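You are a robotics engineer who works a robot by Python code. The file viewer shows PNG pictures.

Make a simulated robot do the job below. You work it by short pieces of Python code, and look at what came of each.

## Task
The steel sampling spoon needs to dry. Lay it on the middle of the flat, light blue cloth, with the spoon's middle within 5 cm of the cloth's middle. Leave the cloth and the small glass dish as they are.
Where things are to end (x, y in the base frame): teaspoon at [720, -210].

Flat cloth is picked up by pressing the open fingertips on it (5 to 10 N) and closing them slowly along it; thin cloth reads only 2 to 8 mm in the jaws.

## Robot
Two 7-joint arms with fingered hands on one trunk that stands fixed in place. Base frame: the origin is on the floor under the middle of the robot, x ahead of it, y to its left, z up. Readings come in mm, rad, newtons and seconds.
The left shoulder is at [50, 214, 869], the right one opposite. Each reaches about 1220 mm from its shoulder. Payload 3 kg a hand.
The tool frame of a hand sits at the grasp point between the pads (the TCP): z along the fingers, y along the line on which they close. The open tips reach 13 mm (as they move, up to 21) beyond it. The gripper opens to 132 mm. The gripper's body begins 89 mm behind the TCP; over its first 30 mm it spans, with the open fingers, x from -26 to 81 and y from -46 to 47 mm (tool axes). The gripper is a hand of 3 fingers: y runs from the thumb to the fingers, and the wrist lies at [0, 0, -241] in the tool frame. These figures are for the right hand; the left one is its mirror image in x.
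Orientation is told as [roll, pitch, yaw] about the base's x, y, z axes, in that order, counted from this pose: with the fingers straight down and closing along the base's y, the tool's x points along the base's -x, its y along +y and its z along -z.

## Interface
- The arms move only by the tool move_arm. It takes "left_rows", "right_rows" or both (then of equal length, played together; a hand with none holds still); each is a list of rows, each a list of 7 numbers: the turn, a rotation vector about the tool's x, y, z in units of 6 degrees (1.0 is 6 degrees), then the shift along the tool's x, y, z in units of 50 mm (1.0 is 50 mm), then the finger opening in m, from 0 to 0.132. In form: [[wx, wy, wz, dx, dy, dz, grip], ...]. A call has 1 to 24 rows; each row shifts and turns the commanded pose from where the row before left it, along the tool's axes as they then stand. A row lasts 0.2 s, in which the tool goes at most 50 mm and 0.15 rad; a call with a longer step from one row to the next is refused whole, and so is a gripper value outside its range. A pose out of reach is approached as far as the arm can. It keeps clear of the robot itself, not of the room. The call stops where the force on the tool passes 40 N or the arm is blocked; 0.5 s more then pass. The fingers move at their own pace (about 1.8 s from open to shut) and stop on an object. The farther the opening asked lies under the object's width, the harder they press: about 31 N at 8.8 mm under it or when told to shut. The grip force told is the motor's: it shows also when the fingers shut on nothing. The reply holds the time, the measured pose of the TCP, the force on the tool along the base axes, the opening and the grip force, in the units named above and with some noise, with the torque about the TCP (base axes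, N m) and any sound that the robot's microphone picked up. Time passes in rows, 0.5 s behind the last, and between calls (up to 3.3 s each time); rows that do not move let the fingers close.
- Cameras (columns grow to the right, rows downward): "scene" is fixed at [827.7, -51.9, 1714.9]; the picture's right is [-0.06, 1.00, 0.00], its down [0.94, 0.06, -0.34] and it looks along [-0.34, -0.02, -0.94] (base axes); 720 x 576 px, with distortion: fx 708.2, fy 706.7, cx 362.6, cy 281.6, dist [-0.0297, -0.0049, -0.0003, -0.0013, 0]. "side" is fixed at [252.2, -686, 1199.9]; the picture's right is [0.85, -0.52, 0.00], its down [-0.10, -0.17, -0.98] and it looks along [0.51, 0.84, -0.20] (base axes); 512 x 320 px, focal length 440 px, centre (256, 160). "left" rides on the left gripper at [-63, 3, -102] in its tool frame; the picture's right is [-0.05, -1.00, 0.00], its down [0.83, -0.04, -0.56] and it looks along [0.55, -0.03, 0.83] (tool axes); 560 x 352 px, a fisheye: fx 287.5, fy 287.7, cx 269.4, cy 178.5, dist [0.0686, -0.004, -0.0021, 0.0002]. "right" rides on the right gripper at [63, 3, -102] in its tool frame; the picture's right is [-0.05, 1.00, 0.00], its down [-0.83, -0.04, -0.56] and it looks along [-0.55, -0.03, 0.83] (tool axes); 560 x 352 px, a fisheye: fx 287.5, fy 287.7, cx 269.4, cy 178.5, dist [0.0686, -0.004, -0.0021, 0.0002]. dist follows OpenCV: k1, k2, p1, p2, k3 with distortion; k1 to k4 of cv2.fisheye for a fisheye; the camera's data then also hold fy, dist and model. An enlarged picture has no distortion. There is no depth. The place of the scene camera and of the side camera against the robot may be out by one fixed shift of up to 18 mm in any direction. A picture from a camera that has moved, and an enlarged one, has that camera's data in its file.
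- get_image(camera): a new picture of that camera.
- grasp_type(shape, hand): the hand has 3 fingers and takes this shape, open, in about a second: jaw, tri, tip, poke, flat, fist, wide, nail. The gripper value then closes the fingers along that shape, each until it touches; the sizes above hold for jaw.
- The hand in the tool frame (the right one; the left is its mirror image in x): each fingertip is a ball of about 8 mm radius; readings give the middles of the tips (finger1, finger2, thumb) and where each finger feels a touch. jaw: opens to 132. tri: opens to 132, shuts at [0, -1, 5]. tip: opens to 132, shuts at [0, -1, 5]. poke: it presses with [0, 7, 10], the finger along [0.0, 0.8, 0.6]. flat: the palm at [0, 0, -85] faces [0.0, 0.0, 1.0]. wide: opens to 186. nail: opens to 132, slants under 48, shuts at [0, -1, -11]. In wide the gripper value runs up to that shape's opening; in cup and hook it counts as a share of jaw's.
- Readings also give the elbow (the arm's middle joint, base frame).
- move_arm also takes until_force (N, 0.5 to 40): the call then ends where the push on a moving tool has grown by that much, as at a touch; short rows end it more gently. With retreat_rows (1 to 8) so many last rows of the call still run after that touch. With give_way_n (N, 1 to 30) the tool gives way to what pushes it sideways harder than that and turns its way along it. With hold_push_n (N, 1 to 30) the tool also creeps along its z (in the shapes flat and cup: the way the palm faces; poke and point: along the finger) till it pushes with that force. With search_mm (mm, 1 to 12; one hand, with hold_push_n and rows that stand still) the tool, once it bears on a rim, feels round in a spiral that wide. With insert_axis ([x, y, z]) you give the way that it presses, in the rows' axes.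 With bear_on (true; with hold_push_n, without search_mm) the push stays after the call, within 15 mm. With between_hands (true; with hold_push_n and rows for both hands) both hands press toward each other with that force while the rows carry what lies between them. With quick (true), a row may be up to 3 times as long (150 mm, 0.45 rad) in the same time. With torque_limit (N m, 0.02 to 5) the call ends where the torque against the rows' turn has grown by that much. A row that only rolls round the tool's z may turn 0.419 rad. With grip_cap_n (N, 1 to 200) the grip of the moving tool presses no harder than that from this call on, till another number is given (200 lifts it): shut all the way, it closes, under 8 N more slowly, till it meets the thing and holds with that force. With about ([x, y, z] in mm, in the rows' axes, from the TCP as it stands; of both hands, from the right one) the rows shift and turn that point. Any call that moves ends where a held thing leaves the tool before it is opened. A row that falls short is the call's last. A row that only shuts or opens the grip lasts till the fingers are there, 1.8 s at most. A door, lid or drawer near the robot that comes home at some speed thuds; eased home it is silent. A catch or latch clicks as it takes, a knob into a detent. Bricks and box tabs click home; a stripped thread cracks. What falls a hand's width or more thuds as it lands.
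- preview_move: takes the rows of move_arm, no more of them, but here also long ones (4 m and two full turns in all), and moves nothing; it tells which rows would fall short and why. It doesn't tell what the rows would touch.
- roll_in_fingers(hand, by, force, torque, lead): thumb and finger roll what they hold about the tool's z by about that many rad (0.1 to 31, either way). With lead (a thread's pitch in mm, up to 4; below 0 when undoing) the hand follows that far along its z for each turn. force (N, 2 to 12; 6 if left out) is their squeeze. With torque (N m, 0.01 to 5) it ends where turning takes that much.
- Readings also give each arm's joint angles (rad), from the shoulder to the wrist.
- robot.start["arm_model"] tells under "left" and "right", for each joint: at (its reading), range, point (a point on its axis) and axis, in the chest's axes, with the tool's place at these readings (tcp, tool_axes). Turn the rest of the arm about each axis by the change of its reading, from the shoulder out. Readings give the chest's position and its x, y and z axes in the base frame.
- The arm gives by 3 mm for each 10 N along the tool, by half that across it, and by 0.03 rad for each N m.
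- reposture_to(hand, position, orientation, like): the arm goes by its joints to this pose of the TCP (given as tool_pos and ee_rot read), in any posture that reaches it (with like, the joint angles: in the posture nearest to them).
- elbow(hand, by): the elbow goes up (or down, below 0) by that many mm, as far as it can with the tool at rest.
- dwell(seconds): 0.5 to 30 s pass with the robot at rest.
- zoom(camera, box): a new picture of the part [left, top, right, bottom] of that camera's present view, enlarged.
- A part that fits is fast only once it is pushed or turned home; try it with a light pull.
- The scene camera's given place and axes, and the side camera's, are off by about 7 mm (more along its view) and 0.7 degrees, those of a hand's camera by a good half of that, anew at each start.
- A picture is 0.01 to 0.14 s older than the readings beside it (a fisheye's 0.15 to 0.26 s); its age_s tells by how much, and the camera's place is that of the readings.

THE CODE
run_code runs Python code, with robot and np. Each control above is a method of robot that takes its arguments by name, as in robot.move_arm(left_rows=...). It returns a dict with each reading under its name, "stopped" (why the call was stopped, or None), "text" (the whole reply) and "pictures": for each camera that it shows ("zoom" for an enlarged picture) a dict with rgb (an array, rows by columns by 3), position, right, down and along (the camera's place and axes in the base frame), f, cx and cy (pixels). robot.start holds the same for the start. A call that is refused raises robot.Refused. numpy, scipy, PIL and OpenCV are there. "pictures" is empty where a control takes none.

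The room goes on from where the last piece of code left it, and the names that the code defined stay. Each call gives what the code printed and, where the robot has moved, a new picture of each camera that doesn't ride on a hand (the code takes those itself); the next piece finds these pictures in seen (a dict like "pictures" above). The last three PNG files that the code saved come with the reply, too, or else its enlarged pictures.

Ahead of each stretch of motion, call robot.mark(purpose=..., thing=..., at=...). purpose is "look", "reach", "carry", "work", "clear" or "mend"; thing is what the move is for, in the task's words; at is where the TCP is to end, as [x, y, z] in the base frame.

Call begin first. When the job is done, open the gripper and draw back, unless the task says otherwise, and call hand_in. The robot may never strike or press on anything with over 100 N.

Request:
begin()

```text
The code runs in /workdir/runs/start0.
clock: 0.0
left_tool_pos: [520.7, 118.9, 1128.8]
left_ee_rot: [0.0, -0.001, -0.145]
left_force: [-0.5, 0.6, 0.4]
left_ft_torque: [0.0, 0.03, -0.03]
left_opening: 131.9
left_grip_force: 0.1
left_shape: jaw
left_fingertips: [[-12.2, 73.4, 5.9], [12.7, 72.8, 4.9], [0.4, -74.7, 4.2]]
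left_joint angles: [-0.063, 0.07, -0.094, 0.328, 0.183, 0.539, 1.536]
left_elbow: [275.6, 143.9, 1464.0]
right_tool_pos: [454.2, -279.3, 1182.9]
right_ee_rot: [0.002, 0.0, -0.144]
right_force: [0.2, 0.3, 0.1]
right_ft_torque: [0.05, 0.02, 0.0]
right_opening: 132.0
right_grip_force: 0.0
right_shape: jaw
right_fingertips: [[11.9, 74.6, 4.1], [-12.0, 73.7, 5.5], [-0.1, -75.1, 4.2]]
right_joint angles: [0.124, 0.016, 0.021, 0.34, -0.042, 0.578, -1.559]
right_elbow: [206.5, -244.8, 1495.5]
chest position: [0.0, 0.0, 954.1]
chest axes: [[1.0, 0.0, 0.0], [0.0, 1.0, 0.0], [0.0, 0.0, 1.0]]
at 0 s; pictures: scene, side
```

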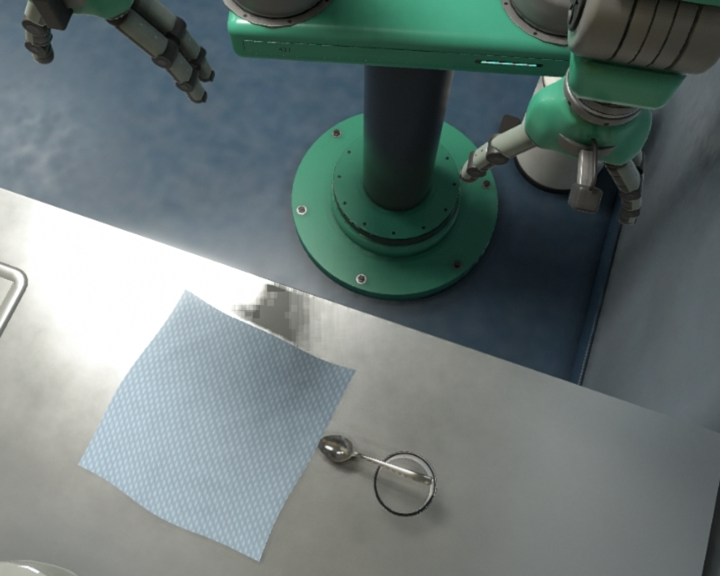

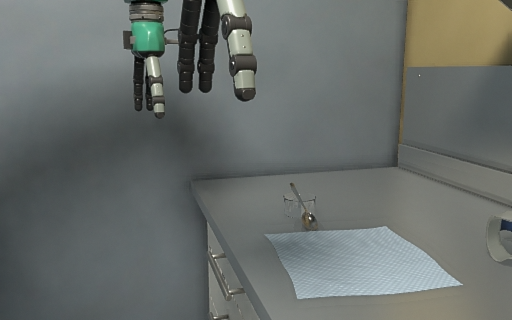

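```python
import json
print(robot.start.keys())
for k,v in robot.start['pictures'].items():
    print(k,{a:(b if a!='rgb' else b.shape) for a,b in v.items()})
z1=robot.zoom(camera='scene',box=[300,410,460,538])
z2=robot.zoom(camera='side',box=[260,170,350,240])
for z in (z1,z2):
    print({a:(b if a!='rgb' else b.shape) for a,b in z['pictures']['zoom'].items()})
print(robot.start['arm_model'])
```

```text
dict_keys(['stopped', 'text', 'clock', 'left_tool_pos', 'left_ee_rot', 'left_force', 'left_ft_torque', 'left_opening', 'left_grip_force', 'left_shape', 'left_fingertips', 'left_joint angles', 'left_elbow', 'right_tool_pos', 'right_ee_rot', 'right_force', 'right_ft_torque', 'right_opening', 'right_grip_force', 'right_shape', 'right_fingertips', 'right_joint angles', 'right_elbow', 'chest position', 'chest axes', 'pictures', 'arm_model'])
scene {'position': array([ 827.7,  -51.9, 1714.9]), 'right': array([-0.0635,  0.998 ,  0.    ]), 'down': array([ 0.9399,  0.0598, -0.3361]), 'along': array([-0.3354, -0.0213, -0.9418]), 'f': 708.2, 'cx': 362.6, 'cy': 281.6, 'fy': 706.7, 'dist': array([-0.0297, -0.0049, -0.0003, -0.0013,  0.    ]), 'model': 'radial', 'age_s': 0.028, 'rgb': (576, 720, 3)}
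right {'position': array([ 392.5, -265.9, 1285.3]), 'right': array([0.1946, 0.9809, 0.002 ]), 'down': array([ 0.8154, -0.1629,  0.5554]), 'along': array([ 0.5452, -0.1065, -0.8316]), 'f': 287.5, 'cx': 269.4, 'cy': 178.5, 'fy': 287.7, 'dist': array([ 0.0686, -0.004 , -0.0021,  0.0002]), 'model': 'fisheye', 'age_s': 0.193, 'rgb': (352, 560, 3)}
left {'position': array([ 583.8,  112. , 1230.1]), 'right': array([-9.360e-02, -9.957e-01, -9.000e-04]), 'down': array([-0.8281,  0.0773,  0.5552]), 'along': array([-0.5527,  0.0527, -0.8317]), 'f': 287.5, 'cx': 269.4, 'cy': 178.5, 'fy': 287.7, 'dist': array([ 0.0686, -0.004 , -0.0021,  0.0002]), 'model': 'fisheye', 'age_s': 0.156, 'rgb': (352, 560, 3)}
side {'position': array([ 252.2, -686. , 1199.9]), 'right': array([ 0.853, -0.522,  0.   ]), 'down': array([-0.1043, -0.1704, -0.9798]), 'along': array([ 0.5114,  0.8358, -0.1998]), 'f': 439.6, 'cx': 256.0, 'cy': 160.0, 'age_s': 0.025, 'rgb': (320, 512, 3)}
{'position': array([ 827.7,  -51.9, 1714.9]), 'right': array([-0.0635,  0.998 ,  0.    ]), 'down': array([ 0.9399,  0.0598, -0.3361]), 'along': array([-0.3354, -0.0213, -0.9418]), 'f': 3164.5, 'cx': 280.9, 'cy': -575.7, 'age_s': 0.028, 'rgb': (579, 720, 3)}
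{'position': array([ 252.2, -686. , 1199.9]), 'right': array([ 0.853, -0.522,  0.   ]), 'down': array([-0.1043, -0.1704, -0.9798]), 'along': array([ 0.5114,  0.8358, -0.1998]), 'f': 2009.6, 'cx': 32.0, 'cy': -45.7, 'age_s': 0.025, 'rgb': (320, 512, 3)}
{'left': {'at': [-0.06301, 0.06964, -0.09372, 0.32777, 0.18361, 0.53913, 1.53641], 'range': [[-2.46091, 2.46091], [-0.41888, 0.64577], [-0.62832, 0.62832], [-0.29671, 0.64577], [-2.86234, 2.86234], [-0.68068, 0.68068], [-3.00197, 3.00197]], 'point': [[50.0, 213.7, -85.0], [65.7, 212.8, 150.6], [96.6, 203.7, 298.5], [274.8, 145.9, 510.6], [350.0, 137.5, 514.1], [520.0, 118.5, 416.3], [520.0, 118.5, 356.3]], 'axis': [[0.0, 0.0, 1.0], [0.189, 2.994, 0.0], [-1.9527, 0.1232, 0.4144], [0.4017, 3.9124, 0.7294], [-0.9928, 0.1106, -0.0463], [0.3321, 2.9816, -0.0002], [0.0001, 0.0001, 1.0]], 'slides': [False, False, False, False, False, False, False], 'tcp': [520.0, 118.5, 175.0], 'tool_axes': [[-0.9895, 0.1447, 0.0001], [0.1447, 0.9895, -0.0001], [-0.0001, -0.0001, -1.0]]}, 'right': {'at': [0.12409, 0.01553, 0.02077, 0.33999, -0.04189, 0.5784, -1.5591], 'range': [[-2.46091, 2.46091], [-0.41888, 0.64577], [-0.62832, 0.62832], [-0.29671, 0.64577], [-2.86234, 2.86234], [-0.68068, 0.68068], [-3.00197, 3.00197]], 'point': [[50.0, -213.8, -85.0], [53.5, -214.2, 151.5], [60.3, -216.6, 302.8], [206.5, -245.2, 541.7], [280.6, -255.1, 554.2], [454.4, -278.3, 471.0], [454.4, -278.3, 411.0]], 'axis': [[0.0, 0.0, -1.0], [0.3716, 2.9769, 0.0], [1.9825, -0.2475, -0.0927], [0.5027, 3.9648, 0.1662], [0.9778, -0.1308, 0.1639], [0.3977, 2.9735, 0.0008], [0.0, 0.0003, -1.0]], 'slides': [False, False, False, False, False, False, False], 'tcp': [454.4, -278.2, 229.6], 'tool_axes': [[-0.9895, 0.1442, 0.0], [0.1442, 0.9895, 0.0003], [0.0, 0.0003, -1.0]]}}
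at 0 s; pictures: 002_zoom.png, 003_zoom.png
```

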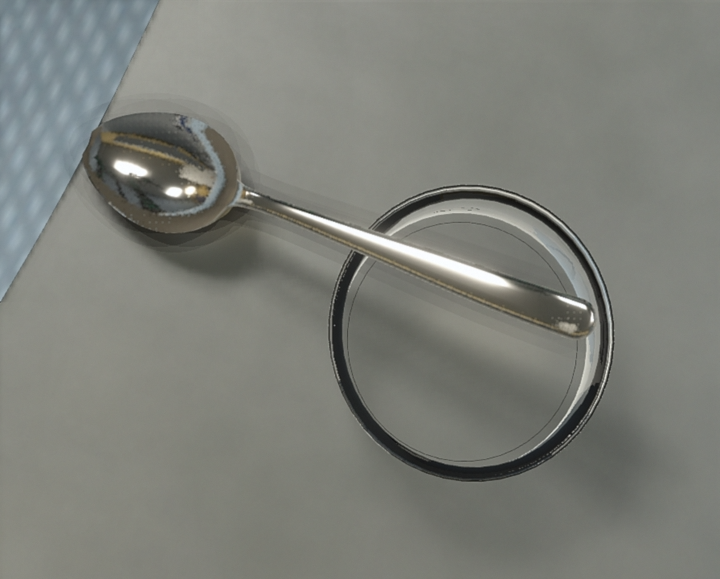

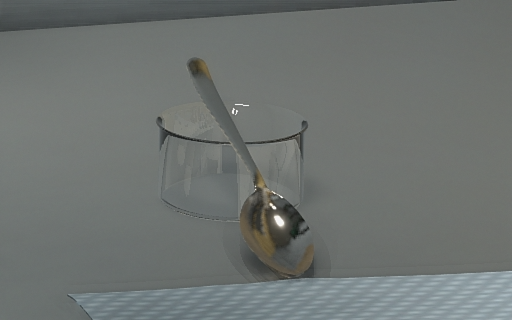

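```python
import cv2
from PIL import Image
def ray(c,u,v):
    x=(u-c['cx'])/c['f']; y=(v-c['cy'])/c.get('fy',c['f'])
    if 'dist' in c and c.get('model')=='radial':
        p=cv2.undistortPoints(np.array([[[x,y]]],float),np.eye(3),np.array(c['dist'],float))[0,0]; x,y=p
    elif c.get('model')=='fisheye':
        p=cv2.fisheye.undistortPoints(np.array([[[x,y]]],float),np.eye(3),np.array(c['dist'],float))[0,0]; x,y=p
    d=x*np.array(c['right'])+y*np.array(c['down'])+np.array(c['along'])
    return np.array(c['position'],float),d/np.linalg.norm(d)
def tri(rs):
    A=np.zeros((3,3));b=np.zeros(3)
    for o,d in rs:
        M=np.eye(3)-np.outer(d,d);A+=M;b+=M@o
    p=np.linalg.solve(A,b)
    return p,[round(float(np.linalg.norm(np.cross(p-o,d))),1) for o,d in rs]
def onz(c,u,v,z):
    o,d=ray(c,u,v); return o+d*(z-o[2])/d[2]
def proj(c,p):
    q=np.array(p,float)-c['position']; X=np.array([q@c['right'],q@c['down'],q@c['along']])
    x,y=X[0]/X[2],X[1]/X[2]
    if c.get('model')=='radial':
        r=cv2.projectPoints(np.array([[x,y,1.]]),np.zeros(3),np.zeros(3),np.eye(3),np.array(c['dist'],float))[0][0,0];x,y=r
    elif c.get('model')=='fisheye':
        x,y=cv2.fisheye.distortPoints(np.array([[[x,y]]]),np.eye(3),np.array(c['dist'],float))[0,0]
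    return np.array([x*c['f']+c['cx'],y*c.get('fy',c['f'])+c['cy']])
np.set_printoptions(precision=1,suppress=True)
S=robot.start['pictures']['scene'];D=robot.start['pictures']['side']
Z1=z1['pictures']['zoom'];Z2=z2['pictures']['zoom']
for n,a,b in [('c1',(186,291),(297,298)),('c2',(355,371),(265,234)),('c3',(260,561),(386,227)),('c4',(79,464),(462,285))]:
    print(n,tri([ray(S,*a),ray(D,*b)]))
print('handle end',tri([ray(Z1,592,321),ray(Z2,196,60)]))
print('neck',tri([ray(Z1,243,195),ray(Z2,262,186)]))
print('tip',tri([ray(Z1,88,148),ray(Z2,298,275)]))
print('rim centre',tri([ray(Z1,471,333),ray(Z2,232,122)]))
for n in ('left','right'):
    Image.fromarray(robot.start['pictures'][n]['rgb']).resize((1120,704)).save(n+'.png')
```

```text
c1 (array([ 566.3, -277.8,  916.1]), [2.8, 2.8])
c2 (array([650.6, -70.2, 916.8]), [2.6, 2.6])
c3 (array([ 861.1, -155.8,  916.8]), [2.7, 2.7])
c4 (array([ 775.6, -366.1,  917.1]), [2.1, 2.1])
handle end (array([771.6,  16.9, 973.7]), [2.9, 2.9])
neck (array([745.9, -64.4, 942.1]), [2.5, 2.5])
tip (array([ 734.4, -103.6,  918.4]), [2.8, 2.8])
rim centre (array([773.9,  -8.6, 950.9]), [3.6, 3.6])
at 0 s; pictures: left.png, right.png
```

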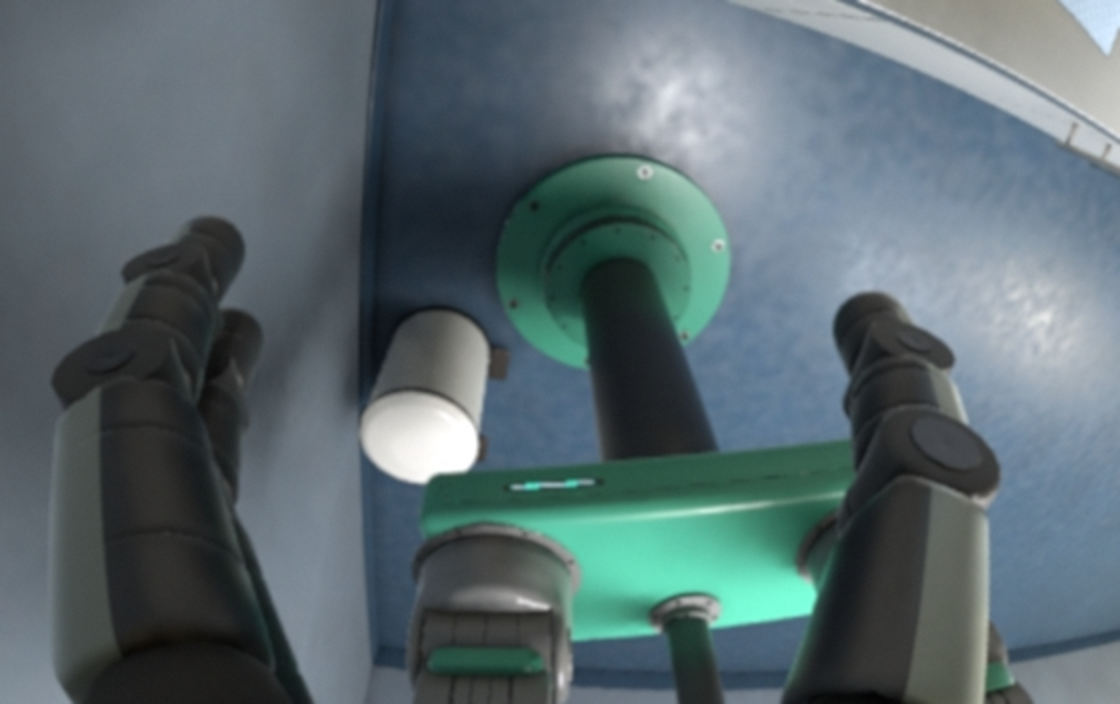

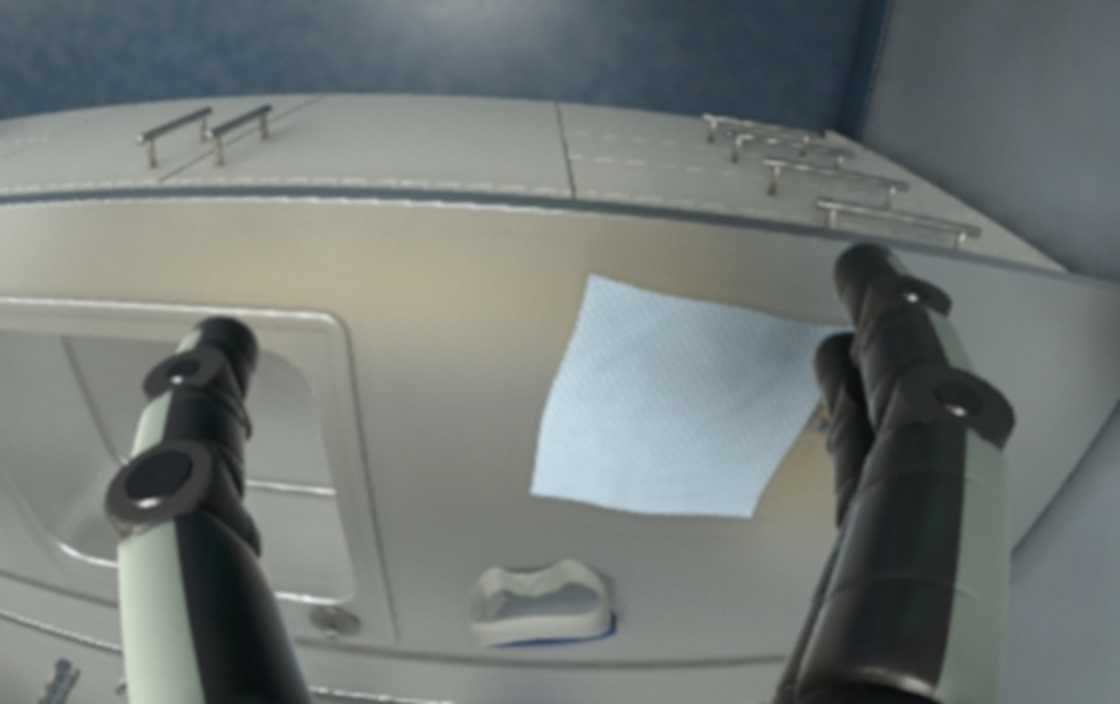

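```python
from scipy.spatial.transform import Rotation as Rot
from PIL import ImageDraw
R0=np.diag([-1.,1,-1])
def Rof(rpy): return Rot.from_euler('xyz',rpy).as_matrix()@R0
def pose(r,h='right'): return np.array(r[h+'_tool_pos'],float),Rof(r[h+'_ee_rot'])
def tips(r,h='right'):
    p,R=pose(r,h); return [p+R@np.array(t) for t in r[h+'_fingertips']]
def overlay(c,pts,name,rad=None):
    im=Image.fromarray(c['rgb']).copy();d=ImageDraw.Draw(im)
    for p in pts:
        u,v=proj(c,p); d.line([u-4,v,u+4,v],fill='red');d.line([u,v-4,u,v+4],fill='red')
        if rad:
            r_=rad*c['f']/((p-c['position'])@c['along']); d.ellipse([u-r_,v-r_,u+r_,v+r_],outline='yellow')
    if name: im.save(name)
    return im
T=tips(robot.start)+tips(robot.start,'left')
print(T)
a=robot.zoom(camera='scene',box=[0,0,240,130])['pictures']['zoom']
b=robot.zoom(camera='scene',box=[440,110,680,240])['pictures']['zoom']
c=robot.zoom(camera='side',box=[110,30,280,130])['pictures']['zoom']
overlay(a,T,'a.png',8);overlay(b,T,'b.png',8);overlay(c,T,'c.png',8)
```

```text
[array([ 453.1, -203.8, 1178.9]), array([ 476.7, -208.1, 1177.5]), array([ 443.5, -353.6, 1178.5]), array([ 543.4,  189.8, 1122.9]), array([ 518.7,  192.8, 1123.9]), array([ 509.5,   45. , 1124.6])]
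at 0 s; pictures: a.png, b.png, c.png
```

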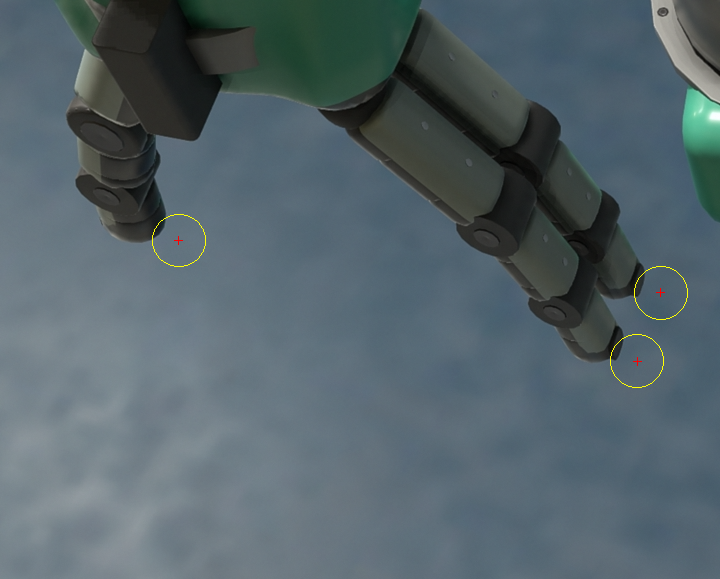

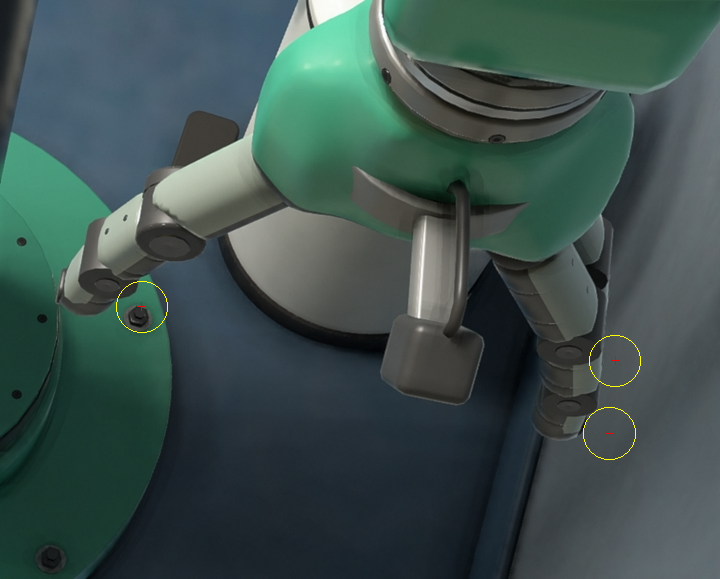

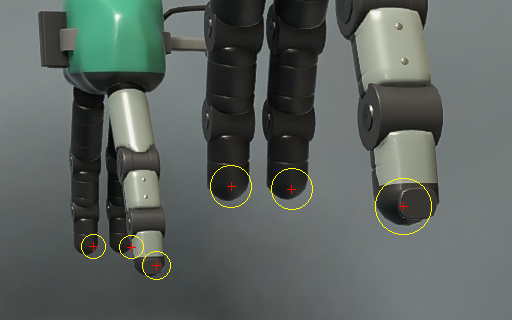

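```python
from scipy.optimize import least_squares
obs=[(a,T[2],(137,216)),(a,T[0],(617,271)),(a,T[1],(594,336)),(b,T[5],(87,289)),(b,T[3],(559,414)),
     (c,T[0],(230,181)),(c,T[1],(290,181)),(c,T[2],(403,200)),(c,T[4],(87,242)),(c,T[5],(150,265))]
f=lambda s: np.concatenate([(proj(cc,p-s)-np.array(uv))*((p-cc['position'])@cc['along'])/cc['f'] for cc,p,uv in obs])
sol=least_squares(f,np.zeros(3));print(sol.x,sol.fun)
sh=sol.x
end=np.array([771.6,16.9,973.7])+sh; neck=np.array([745.9,-64.4,942.1])+sh; tip=np.array([734.4,-103.6,918.4])+sh
print(end,neck,tip, np.array([713.4,-217.5,916.7])+sh)
u=(end-neck)/np.linalg.norm(end-neck)
print(u, np.degrees(np.arctan2(u[1],u[0])), np.degrees(np.arcsin(u[2])))
def frame(u,sign=-1):
    x=sign*u/np.linalg.norm(u); z=np.array([0,0,-1.]); z=z-(z@x)*x; z/=np.linalg.norm(z); return np.column_stack([x,np.cross(z,x),z])
def rows_from(poses,p0,R0_,grips):
    rows=[];p,R=p0,R0_
    for (q,Q),g in zip(poses,grips):
        w=Rot.from_matrix(R.T@Q).as_rotvec()/np.radians(6); d=R.T@(q-p)/50
        rows.append([*map(float,w),*map(float,d),float(g)]);p,R=q,Q
    return rows
def ease(t): return t*t*(3-2*t)
def slerp(Ra,Rb,s): return Ra@Rot.from_rotvec(s*Rot.from_matrix(Ra.T@Rb).as_rotvec()).as_matrix()
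def bez(P,s):
    P=[np.array(p,float) for p in P]
    while len(P)>1: P=[(1-s)*a_+s*b_ for a_,b_ in zip(P[:-1],P[1:])]
    return P[0]
def path(P,Ra,Rb,n,g0,g1):
    ss=[ease((i+1)/n) for i in range(n)]
    poses=[(bez(P,s),slerp(Ra,Rb,s)) for s in ss]
    rows=rows_from(poses,np.array(P[0],float),Ra,[g0+(g1-g0)*s for s in ss])
    A=np.array(rows);print('max step',np.linalg.norm(A[:,3:6],axis=1).max()*50,'max turn',np.linalg.norm(A[:,:3],axis=1).max()*np.radians(6))
    return rows,poses
p0,Rs=pose(robot.start)
G=neck+u*60
for sign in (-1,1):
    Rg=frame(u,sign); pre=G-Rg[:,2]*70
    print(sign,Rg,pre)
    rows,poses=path([p0,pre-Rg[:,2]*110,pre],Rs,Rg,20,.132,.045)
    pv=robot.preview_move(right_rows=rows);print(pv['text'])
```

```text
[ 6.9 14.4 -2.2] [-0.8 -0.3 -0.5 -1.3 -0.9 -0.4  3.3 -2.4  1.6 -1.9 -0.5  0.5  0.5  1.6
  1.5  0.6  2.   2.4  1.9 -0.5]
[778.5  31.3 971.5] [752.8 -50.  939.9] [741.3 -89.2 916.2] [ 720.3 -203.1  914.5]
[0.3 0.9 0.3] 72.45756901580597 20.3350962933188
-1 [[-0.3 -1.   0.1]
 [-0.9  0.3  0.3]
 [-0.3  0.  -0.9]] [ 762.4  -19.6 1026.4]
max step 38.679238714578545 max turn 0.10800268025634792
every row is in reach
right fingertips at the last pose, as now bent (base frame): [[689.0, -6.0, 1017.0], [696.0, 16.0, 1026.0], [835.0, -40.0, 1023.0]]
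1 [[ 0.3  1.   0.1]
 [ 0.9 -0.3  0.3]
 [ 0.3 -0.  -0.9]] [ 762.4  -19.6 1026.4]
max step 38.679238714578545 max turn 0.13149718667719998
every row is in reach
right fingertips at the last pose, as now bent (base frame): [[837.0, -29.0, 1026.0], [830.0, -50.0, 1017.0], [691.0, 5.0, 1022.0]]
at 0 s; pictures: scene, side
```

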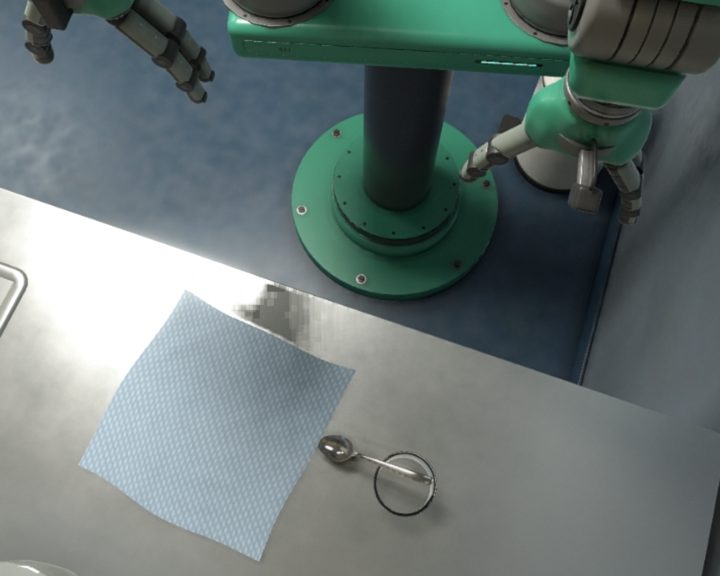

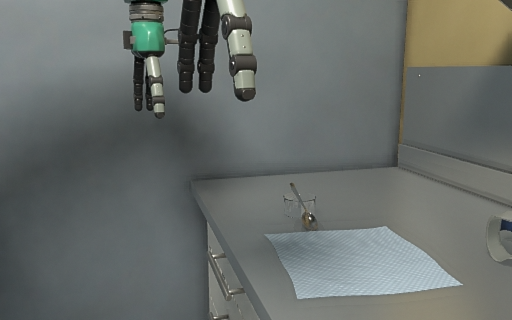

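```python
Rg=frame(u,1); pre=G-Rg[:,2]*70
rows,poses=path([p0,pre-Rg[:,2]*110,pre],Rs,Rg,20,.132,.04)
robot.mark(purpose='reach',thing='steel sampling spoon',at=[float(v) for v in G])
r=robot.move_arm(right_rows=rows);print(r['text'])
cmd=(pre.copy(),Rg.copy())
H=robot.get_image(camera='right')['pictures']['right']
Image.fromarray(H['rgb']).resize((1120,704),Image.LANCZOS).save('h.png')
print([proj(H,p) for p in (end,neck,tip,G)])
```

```text
max step 38.679238714578545 max turn 0.13149718667719998
clock: 4.5
left_tool_pos: [520.7, 119.0, 1128.8]
left_ee_rot: [0.0, -0.001, -0.145]
left_force: [0.1, -0.4, 0.3]
left_ft_torque: [0.0, -0.03, 0.0]
left_opening: 131.9
left_grip_force: 0.1
left_shape: jaw
left_fingertips: [[-12.2, 73.4, 5.9], [12.7, 72.8, 4.9], [0.4, -74.7, 4.2]]
left_joint angles: [-0.063, 0.07, -0.094, 0.328, 0.183, 0.539, 1.536]
left_elbow: [275.6, 143.9, 1464.0]
right_tool_pos: [763.5, -18.2, 1026.0]
right_ee_rot: [0.0, 0.356, -1.873]
right_force: [0.7, -0.9, 0.0]
right_ft_torque: [0.03, 0.01, 0.0]
right_opening: 39.7
right_grip_force: 0.1
right_shape: jaw
right_fingertips: [[11.6, 27.8, 6.7], [-12.5, 27.9, 5.9], [0.4, -28.6, 4.3]]
right_joint angles: [-0.106, 0.284, -0.009, 0.161, 0.335, 0.501, 0.426]
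right_elbow: [488.6, -162.7, 1328.1]
right joints allow a turn about the tool's z of: [2.443, -3.84]
chest position: [0.0, 0.0, 954.1]
chest axes: [[1.0, 0.0, 0.0], [0.0, 1.0, 0.0], [0.0, 0.0, 1.0]]
[array([268.5,  62.6]), array([274.8, 189.5]), array([277.8, 228.1]), array([271. , 111.7])]
at 4 s; pictures: scene, side, h.png
```

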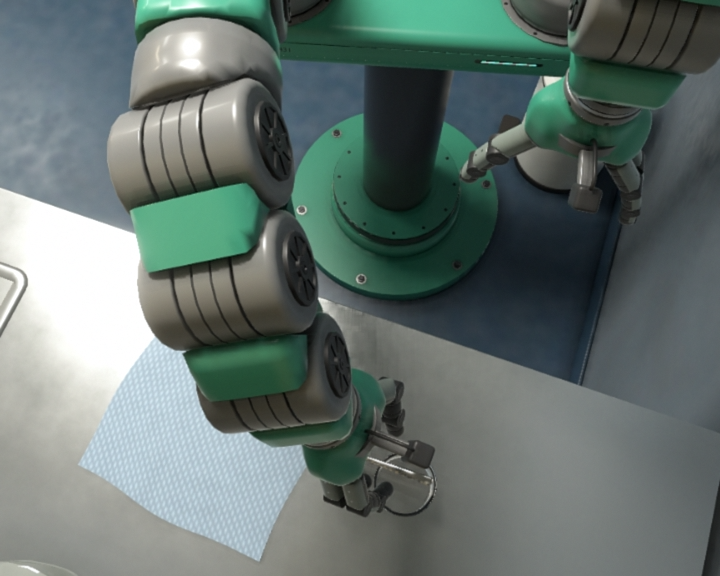

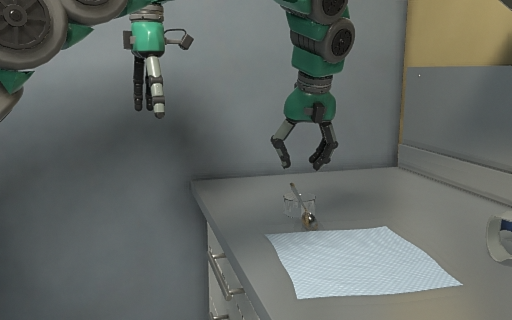

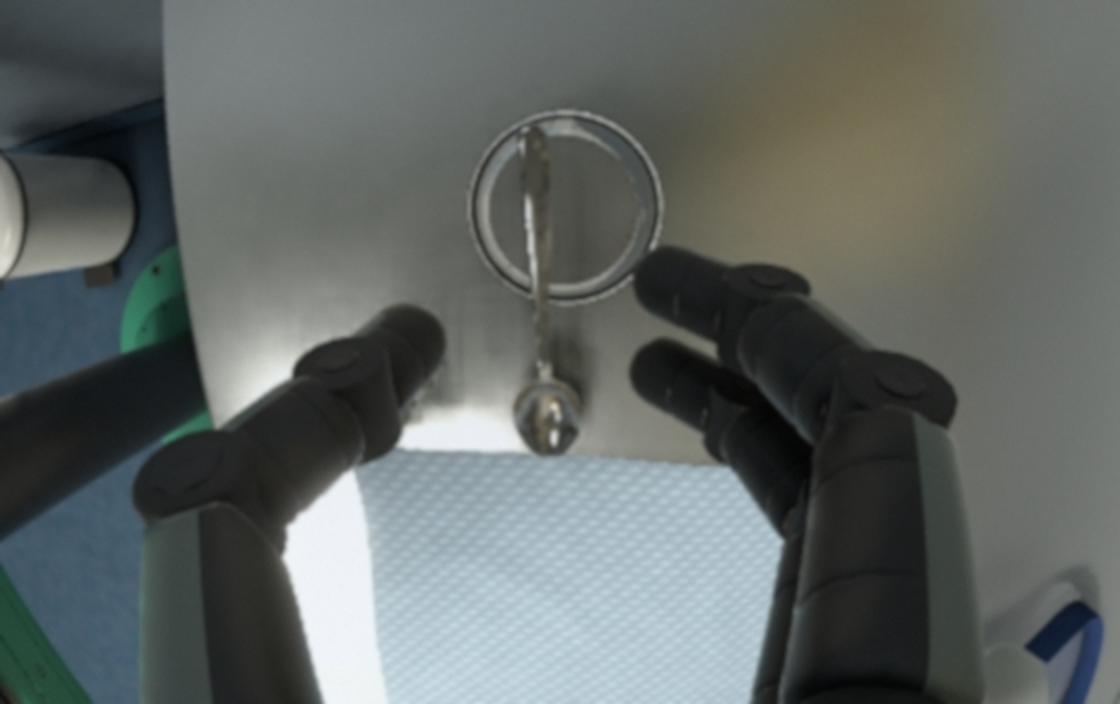

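```python
T=tips(r)
hz=robot.zoom(camera='right',box=[180,40,380,240])['pictures']['zoom']
sz=robot.zoom(camera='side',box=[255,130,365,240])['pictures']['zoom']
cz=robot.zoom(camera='scene',box=[340,400,460,520])['pictures']['zoom']
print(hz['rgb'].shape,sz['rgb'].shape,cz['rgb'].shape)
def big(c,k):
    d=dict(c); d['rgb']=np.array(Image.fromarray(c['rgb']).resize((c['rgb'].shape[1]*k,c['rgb'].shape[0]*k),Image.LANCZOS))
    d['f']=c['f']*k; d['cx']=(c['cx']+.5)*k-.5; d['cy']=(c['cy']+.5)*k-.5
    if 'fy' in c: d['fy']=c['fy']*k
    return d
def shifted(c,s):
    d=dict(c); d['position']=np.array(c['position'])+s; return d
hzb=big(hz,2);szb=big(shifted(sz,sh),2);czb=shifted(cz,sh)
for cc,n in ((hzb,'a.png'),(szb,'b.png'),(czb,'c.png')):
    im=overlay(cc,T,None,8); d=ImageDraw.Draw(im)
    for p in (end,neck,tip,G):
        uu,vv=proj(cc,p); d.ellipse([uu-2,vv-2,uu+2,vv+2],fill='lime')
    im.save(n); print(n,[proj(cc,p) for p in T+[end,neck,tip]])
```

```text
(560, 560, 3) (320, 512, 3) (579, 720, 3)
a.png [array([851.2, 548. ]), array([832.1, 799.9]), array([176.8, 714.5]), array([491.5, 173.3]), array([523.9, 841.8]), array([ 539.2, 1038.9])]
b.png [array([534.9, 182.7]), array([560.4, 219.2]), array([385.4, 203. ]), array([415.1, 310.9]), array([498.5, 470.7]), array([545.9, 584.1])]
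c.png [array([313.7, 427.7]), array([204.2, 387.6]), array([357.2, 135.9]), array([521.2, 380.2]), array([147.5, 247.7]), array([-17.1, 197.2])]
at 4 s; pictures: a.png, b.png, c.png
```

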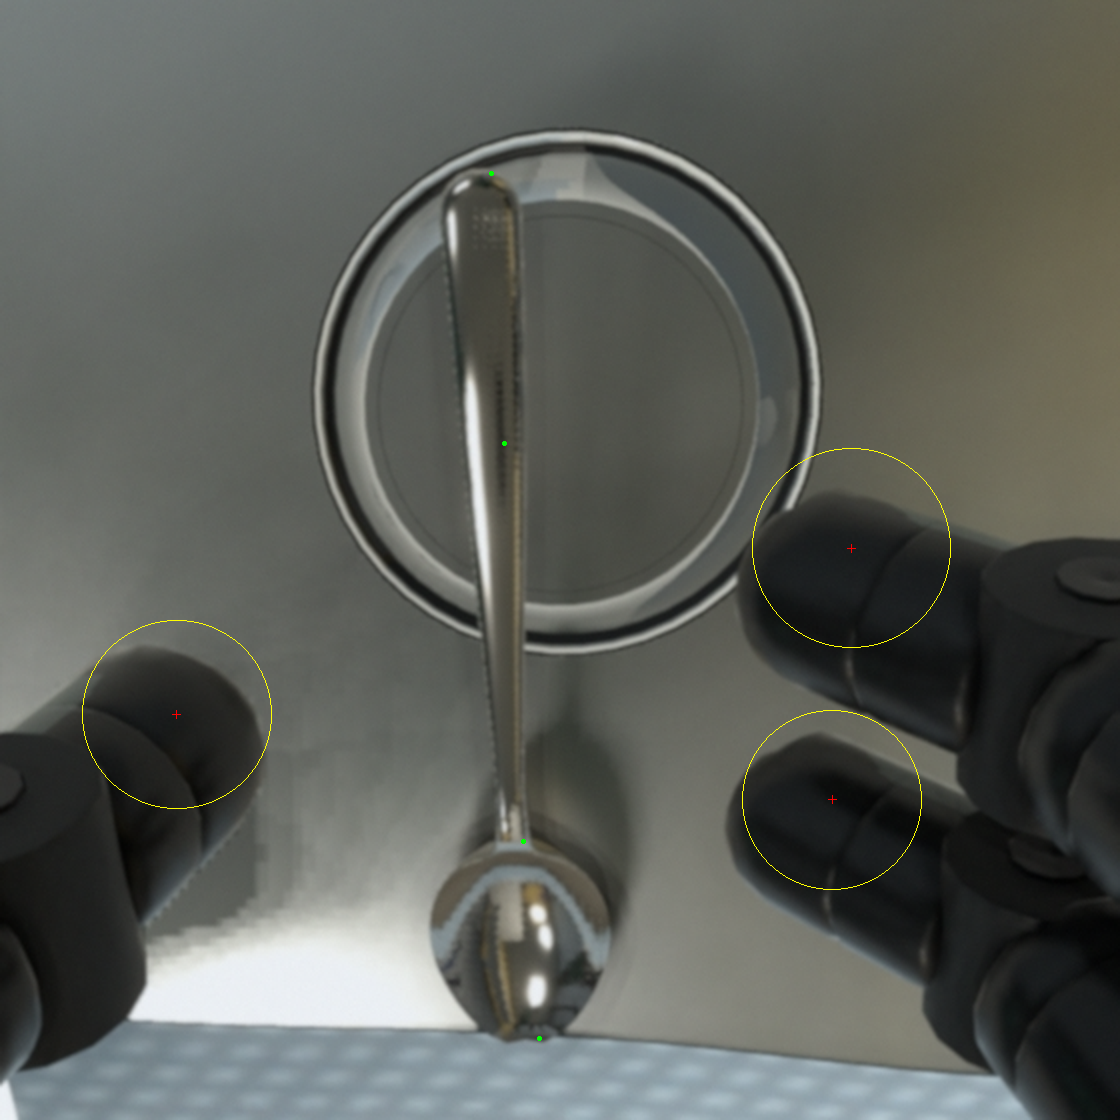

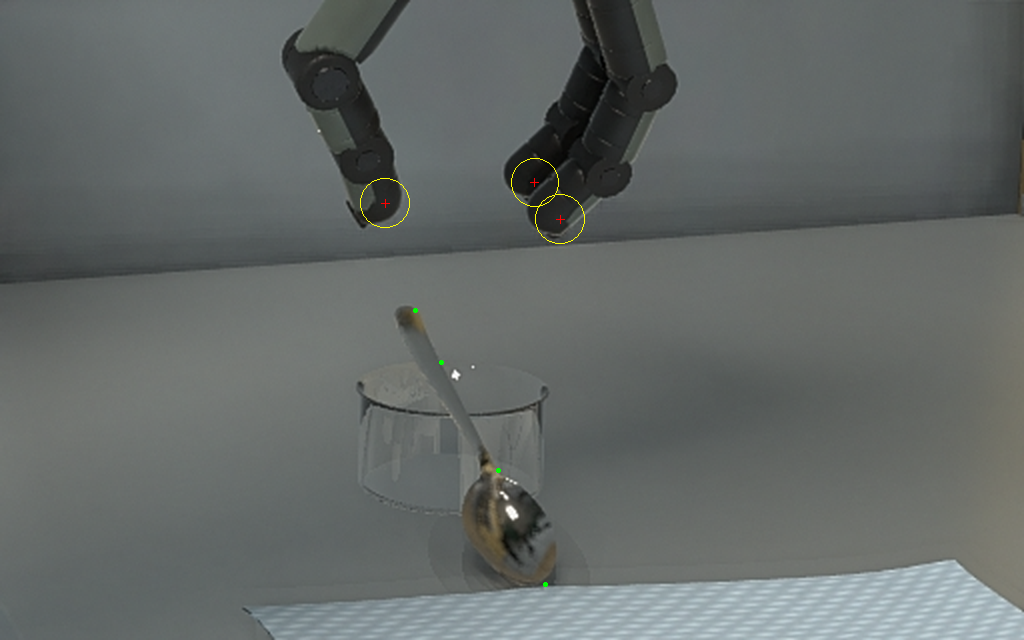

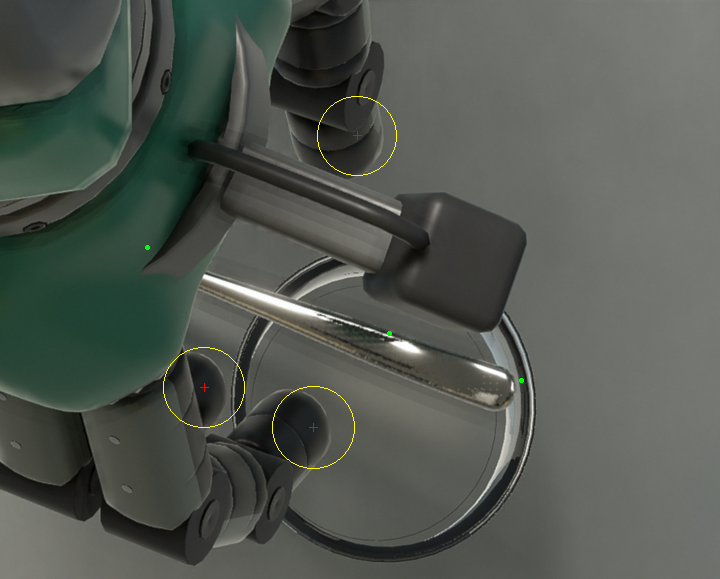

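```python
def local(c,obs):
    # shift the camera across its line of sight so that the fingertips fall where they are seen
    def f(s):
        return np.concatenate([(proj(shifted(c,s),p)-np.array(uv))*((p-c['position'])@c['along'])/c['f'] for p,uv in obs]+[0.05*s])
    s=least_squares(f,np.zeros(3)).x;print('shift',s);return s
s_side=local(szb,[(T[2],(379,200)),(T[0],(528,176)),(T[1],(552,213))])
s_sc=local(czb,[(T[2],(342,135)),(T[0],(293,427)),(T[1],(187,390))])
s_h=np.zeros(3)
SZ=shifted(szb,s_side);CZ=shifted(Z1,sh+s_sc)
hc=dict(hzb);hc['cx']-=12;hc['cy']+=18
pt,Rt=pose(r)
pts={}
for n,a_,b_,c_ in [('end',(592,321),(404,308),(480,173)),('neck',(243,195),(488,466),(514,842)),('tip',(88,148),(537,584),(522,1040)),('rimc',(471,333),(453,388),(567,390)),]:
    for nm,rs in (('sc+side',[ray(CZ,*a_),ray(SZ,*b_)]),('hand+side',[ray(hc,*c_),ray(SZ,*b_)]),('all',[ray(CZ,*a_),ray(SZ,*b_),ray(hc,*c_)])):
        p,e=tri(rs);print(n,nm,p,e,'tool',Rt.T@(p-pt))
    pts[n]=p
# handle centre line: side-picture points met with the vertical plane through the handle
e_,n_=pts['end'],pts['neck']
hdir=(e_-n_)*[1,1,0];hdir/=np.linalg.norm(hdir);nrm=np.cross(hdir,[0,0,1])
for uv in [(409,320),(420,345),(435,372),(450,398),(465,425),(480,452)]:
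    o,d=ray(SZ,*uv);p=o+d*((n_-o)@nrm)/(d@nrm);print(uv,p,Rt.T@(p-pt))
for nm,uv in zip('1234',[(186,291),(355,371),(260,561),(79,464)]):
    print(nm,tri([ray(shifted(S,sh+s_sc),*uv),ray(shifted(D,sh+s_side),*{'1':(297,298),'2':(265,234),'3':(386,227),'4':(462,285)}[nm])]))
```

```text
shift [-0.4 -4.4 -0.9]
shift [-0.5  3.6 -2.3]
end sc+side [779.5  33.7 969.7] [1.1, 1.1] tool [31.2 -0.2 71.6]
end hand+side [778.8  33.6 969.9] [0.5, 0.5] tool [31.1 -0.8 71.4]
end all [779.3  33.5 969.8] [1.1, 1.1, 0.2] tool [31.1 -0.3 71.6]
neck sc+side [753.9 -47.7 938.3] [0.5, 0.5] tool [-59.6  -0.3  71.3]
neck hand+side [753.6 -47.8 938.5] [0.3, 0.3] tool [-59.7  -0.6  71.2]
neck all [753.9 -47.8 938.4] [0.5, 0.5, 0.1] tool [-59.7  -0.4  71.2]
tip sc+side [742.7 -87.4 912.9] [0.2, 0.2] tool [-107.2    0.7   80.8]
tip hand+side [741.5 -87.6 913.2] [0.6, 0.6] tool [-107.6   -0.3   80.4]
tip all [742.  -87.5 913.1] [0.8, 0.2, 1.0] tool [-107.4    0.1   80.6]
rimc sc+side [782.2   7.8 946.4] [1.1, 1.1] tool [ 0.7 10.1 85.2]
rimc hand+side [781.7   8.8 946.4] [0.1, 0.1] tool [ 1.5  9.3 85.5]
rimc all [782.1   8.2 946.3] [1.5, 0.8, 0.7] tool [ 1.   9.9 85.4]
(409, 320) [778.6  31.2 966.2] [27.6 -0.3 74.1]
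(420, 345) [775.   19.5 960.3] [14.1 -0.3 75.3]
(435, 372) [770.2   4.2 955. ] [-2.9 -0.3 74.7]
(450, 398) [765.5 -10.7 950.2] [-19.2  -0.3  73.8]
(465, 425) [761.  -25.1 945.2] [-35.1  -0.3  73.2]
(480, 452) [756.6 -39.1 940.3] [-50.5  -0.4  72.6]
1 (array([ 574.2, -261.8,  910.1]), [0.3, 0.3])
2 (array([658.7, -53.6, 911.5]), [0.4, 0.4])
3 (array([ 869.6, -140.2,  911.4]), [0.3, 0.3])
4 (array([ 783.7, -351.5,  911.1]), [1.1, 1.1])
at 4 s; pictures: none, as the robot has not moved
```

```python
s2=robot.zoom(camera='side',box=[270,177,334,217])['pictures']['zoom']
s2b=big(shifted(s2,sh+s_side),3)
im=Image.fromarray(s2b['rgb']).copy();d=ImageDraw.Draw(im)
for x in (-50,-30,-10,6,18,28):
    for zz,col in ((71,'red'),(74,'lime'),(77,'cyan')):
        uu,vv=proj(s2b,pt+Rt@np.array([x,-0.4,zz])); d.ellipse([uu-2,vv-2,uu+2,vv+2],fill=col)
im.save('a.png')
```

```text
at 4 s; pictures: a.png
```

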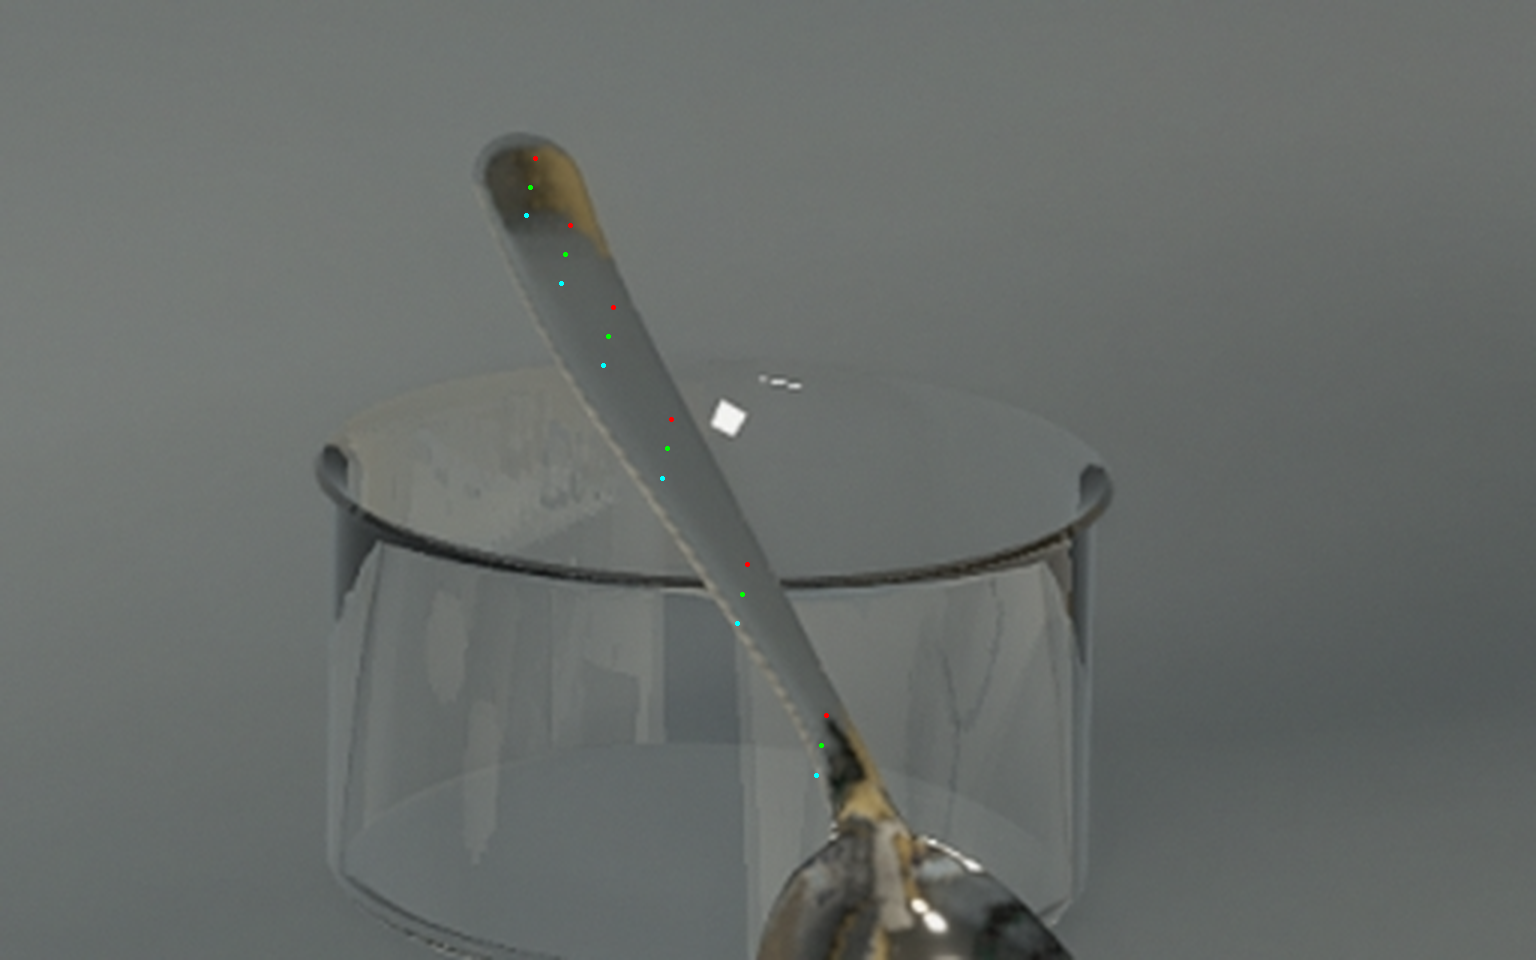

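```python
dv=np.array([6,0,70.]);n=6
ss=np.diff([ease(i/n) for i in range(n+1)])
gr=[.034,.028,.024,.024,.024,.024]
rows=[[0,0,0,*map(float,dv*s/50),g] for s,g in zip(ss,gr)]
robot.mark(purpose='reach',thing='steel sampling spoon',at=[float(v) for v in pt+Rt@dv])
r=robot.move_arm(right_rows=rows)
cmd=(cmd[0]+cmd[1]@dv,cmd[1])
def rt(r): print('\n'.join(l for l in r['text'].split('\n') if not l.startswith(('left','chest'))))
rt(r)
def look(sbox,hbox=[150,80,410,340]):
    hz=robot.zoom(camera='right',box=hbox)['pictures']['zoom']
    sz=robot.zoom(camera='side',box=sbox)['pictures']['zoom']
    hb=big(hz,2);sb=big(shifted(sz,sh+s_side),3)
    Image.fromarray(hb['rgb']).save('a.png');Image.fromarray(sb['rgb']).save('b.png');return hb,sb
hb,sb=look([258,165,346,220])
```

```text
clock: 6.1
right_tool_pos: [769.6, 9.9, 962.6]
right_ee_rot: [-0.001, 0.356, -1.873]
right_force: [-0.5, 0.4, -0.2]
right_ft_torque: [0.05, -0.03, -0.02]
right_opening: 23.7
right_grip_force: 0.1
right_shape: jaw
right_fingertips: [[12.8, 19.3, 5.7], [-11.8, 18.5, 5.2], [0.2, -20.7, 4.3]]
right_joint angles: [-0.133, 0.304, -0.021, 0.182, 0.351, 0.45, 0.419]
right_elbow: [504.9, -140.4, 1292.7]
right joints allow a turn about the tool's z of: [2.443, -3.84]
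at 6 s; pictures: scene, side, a.png, b.png
```

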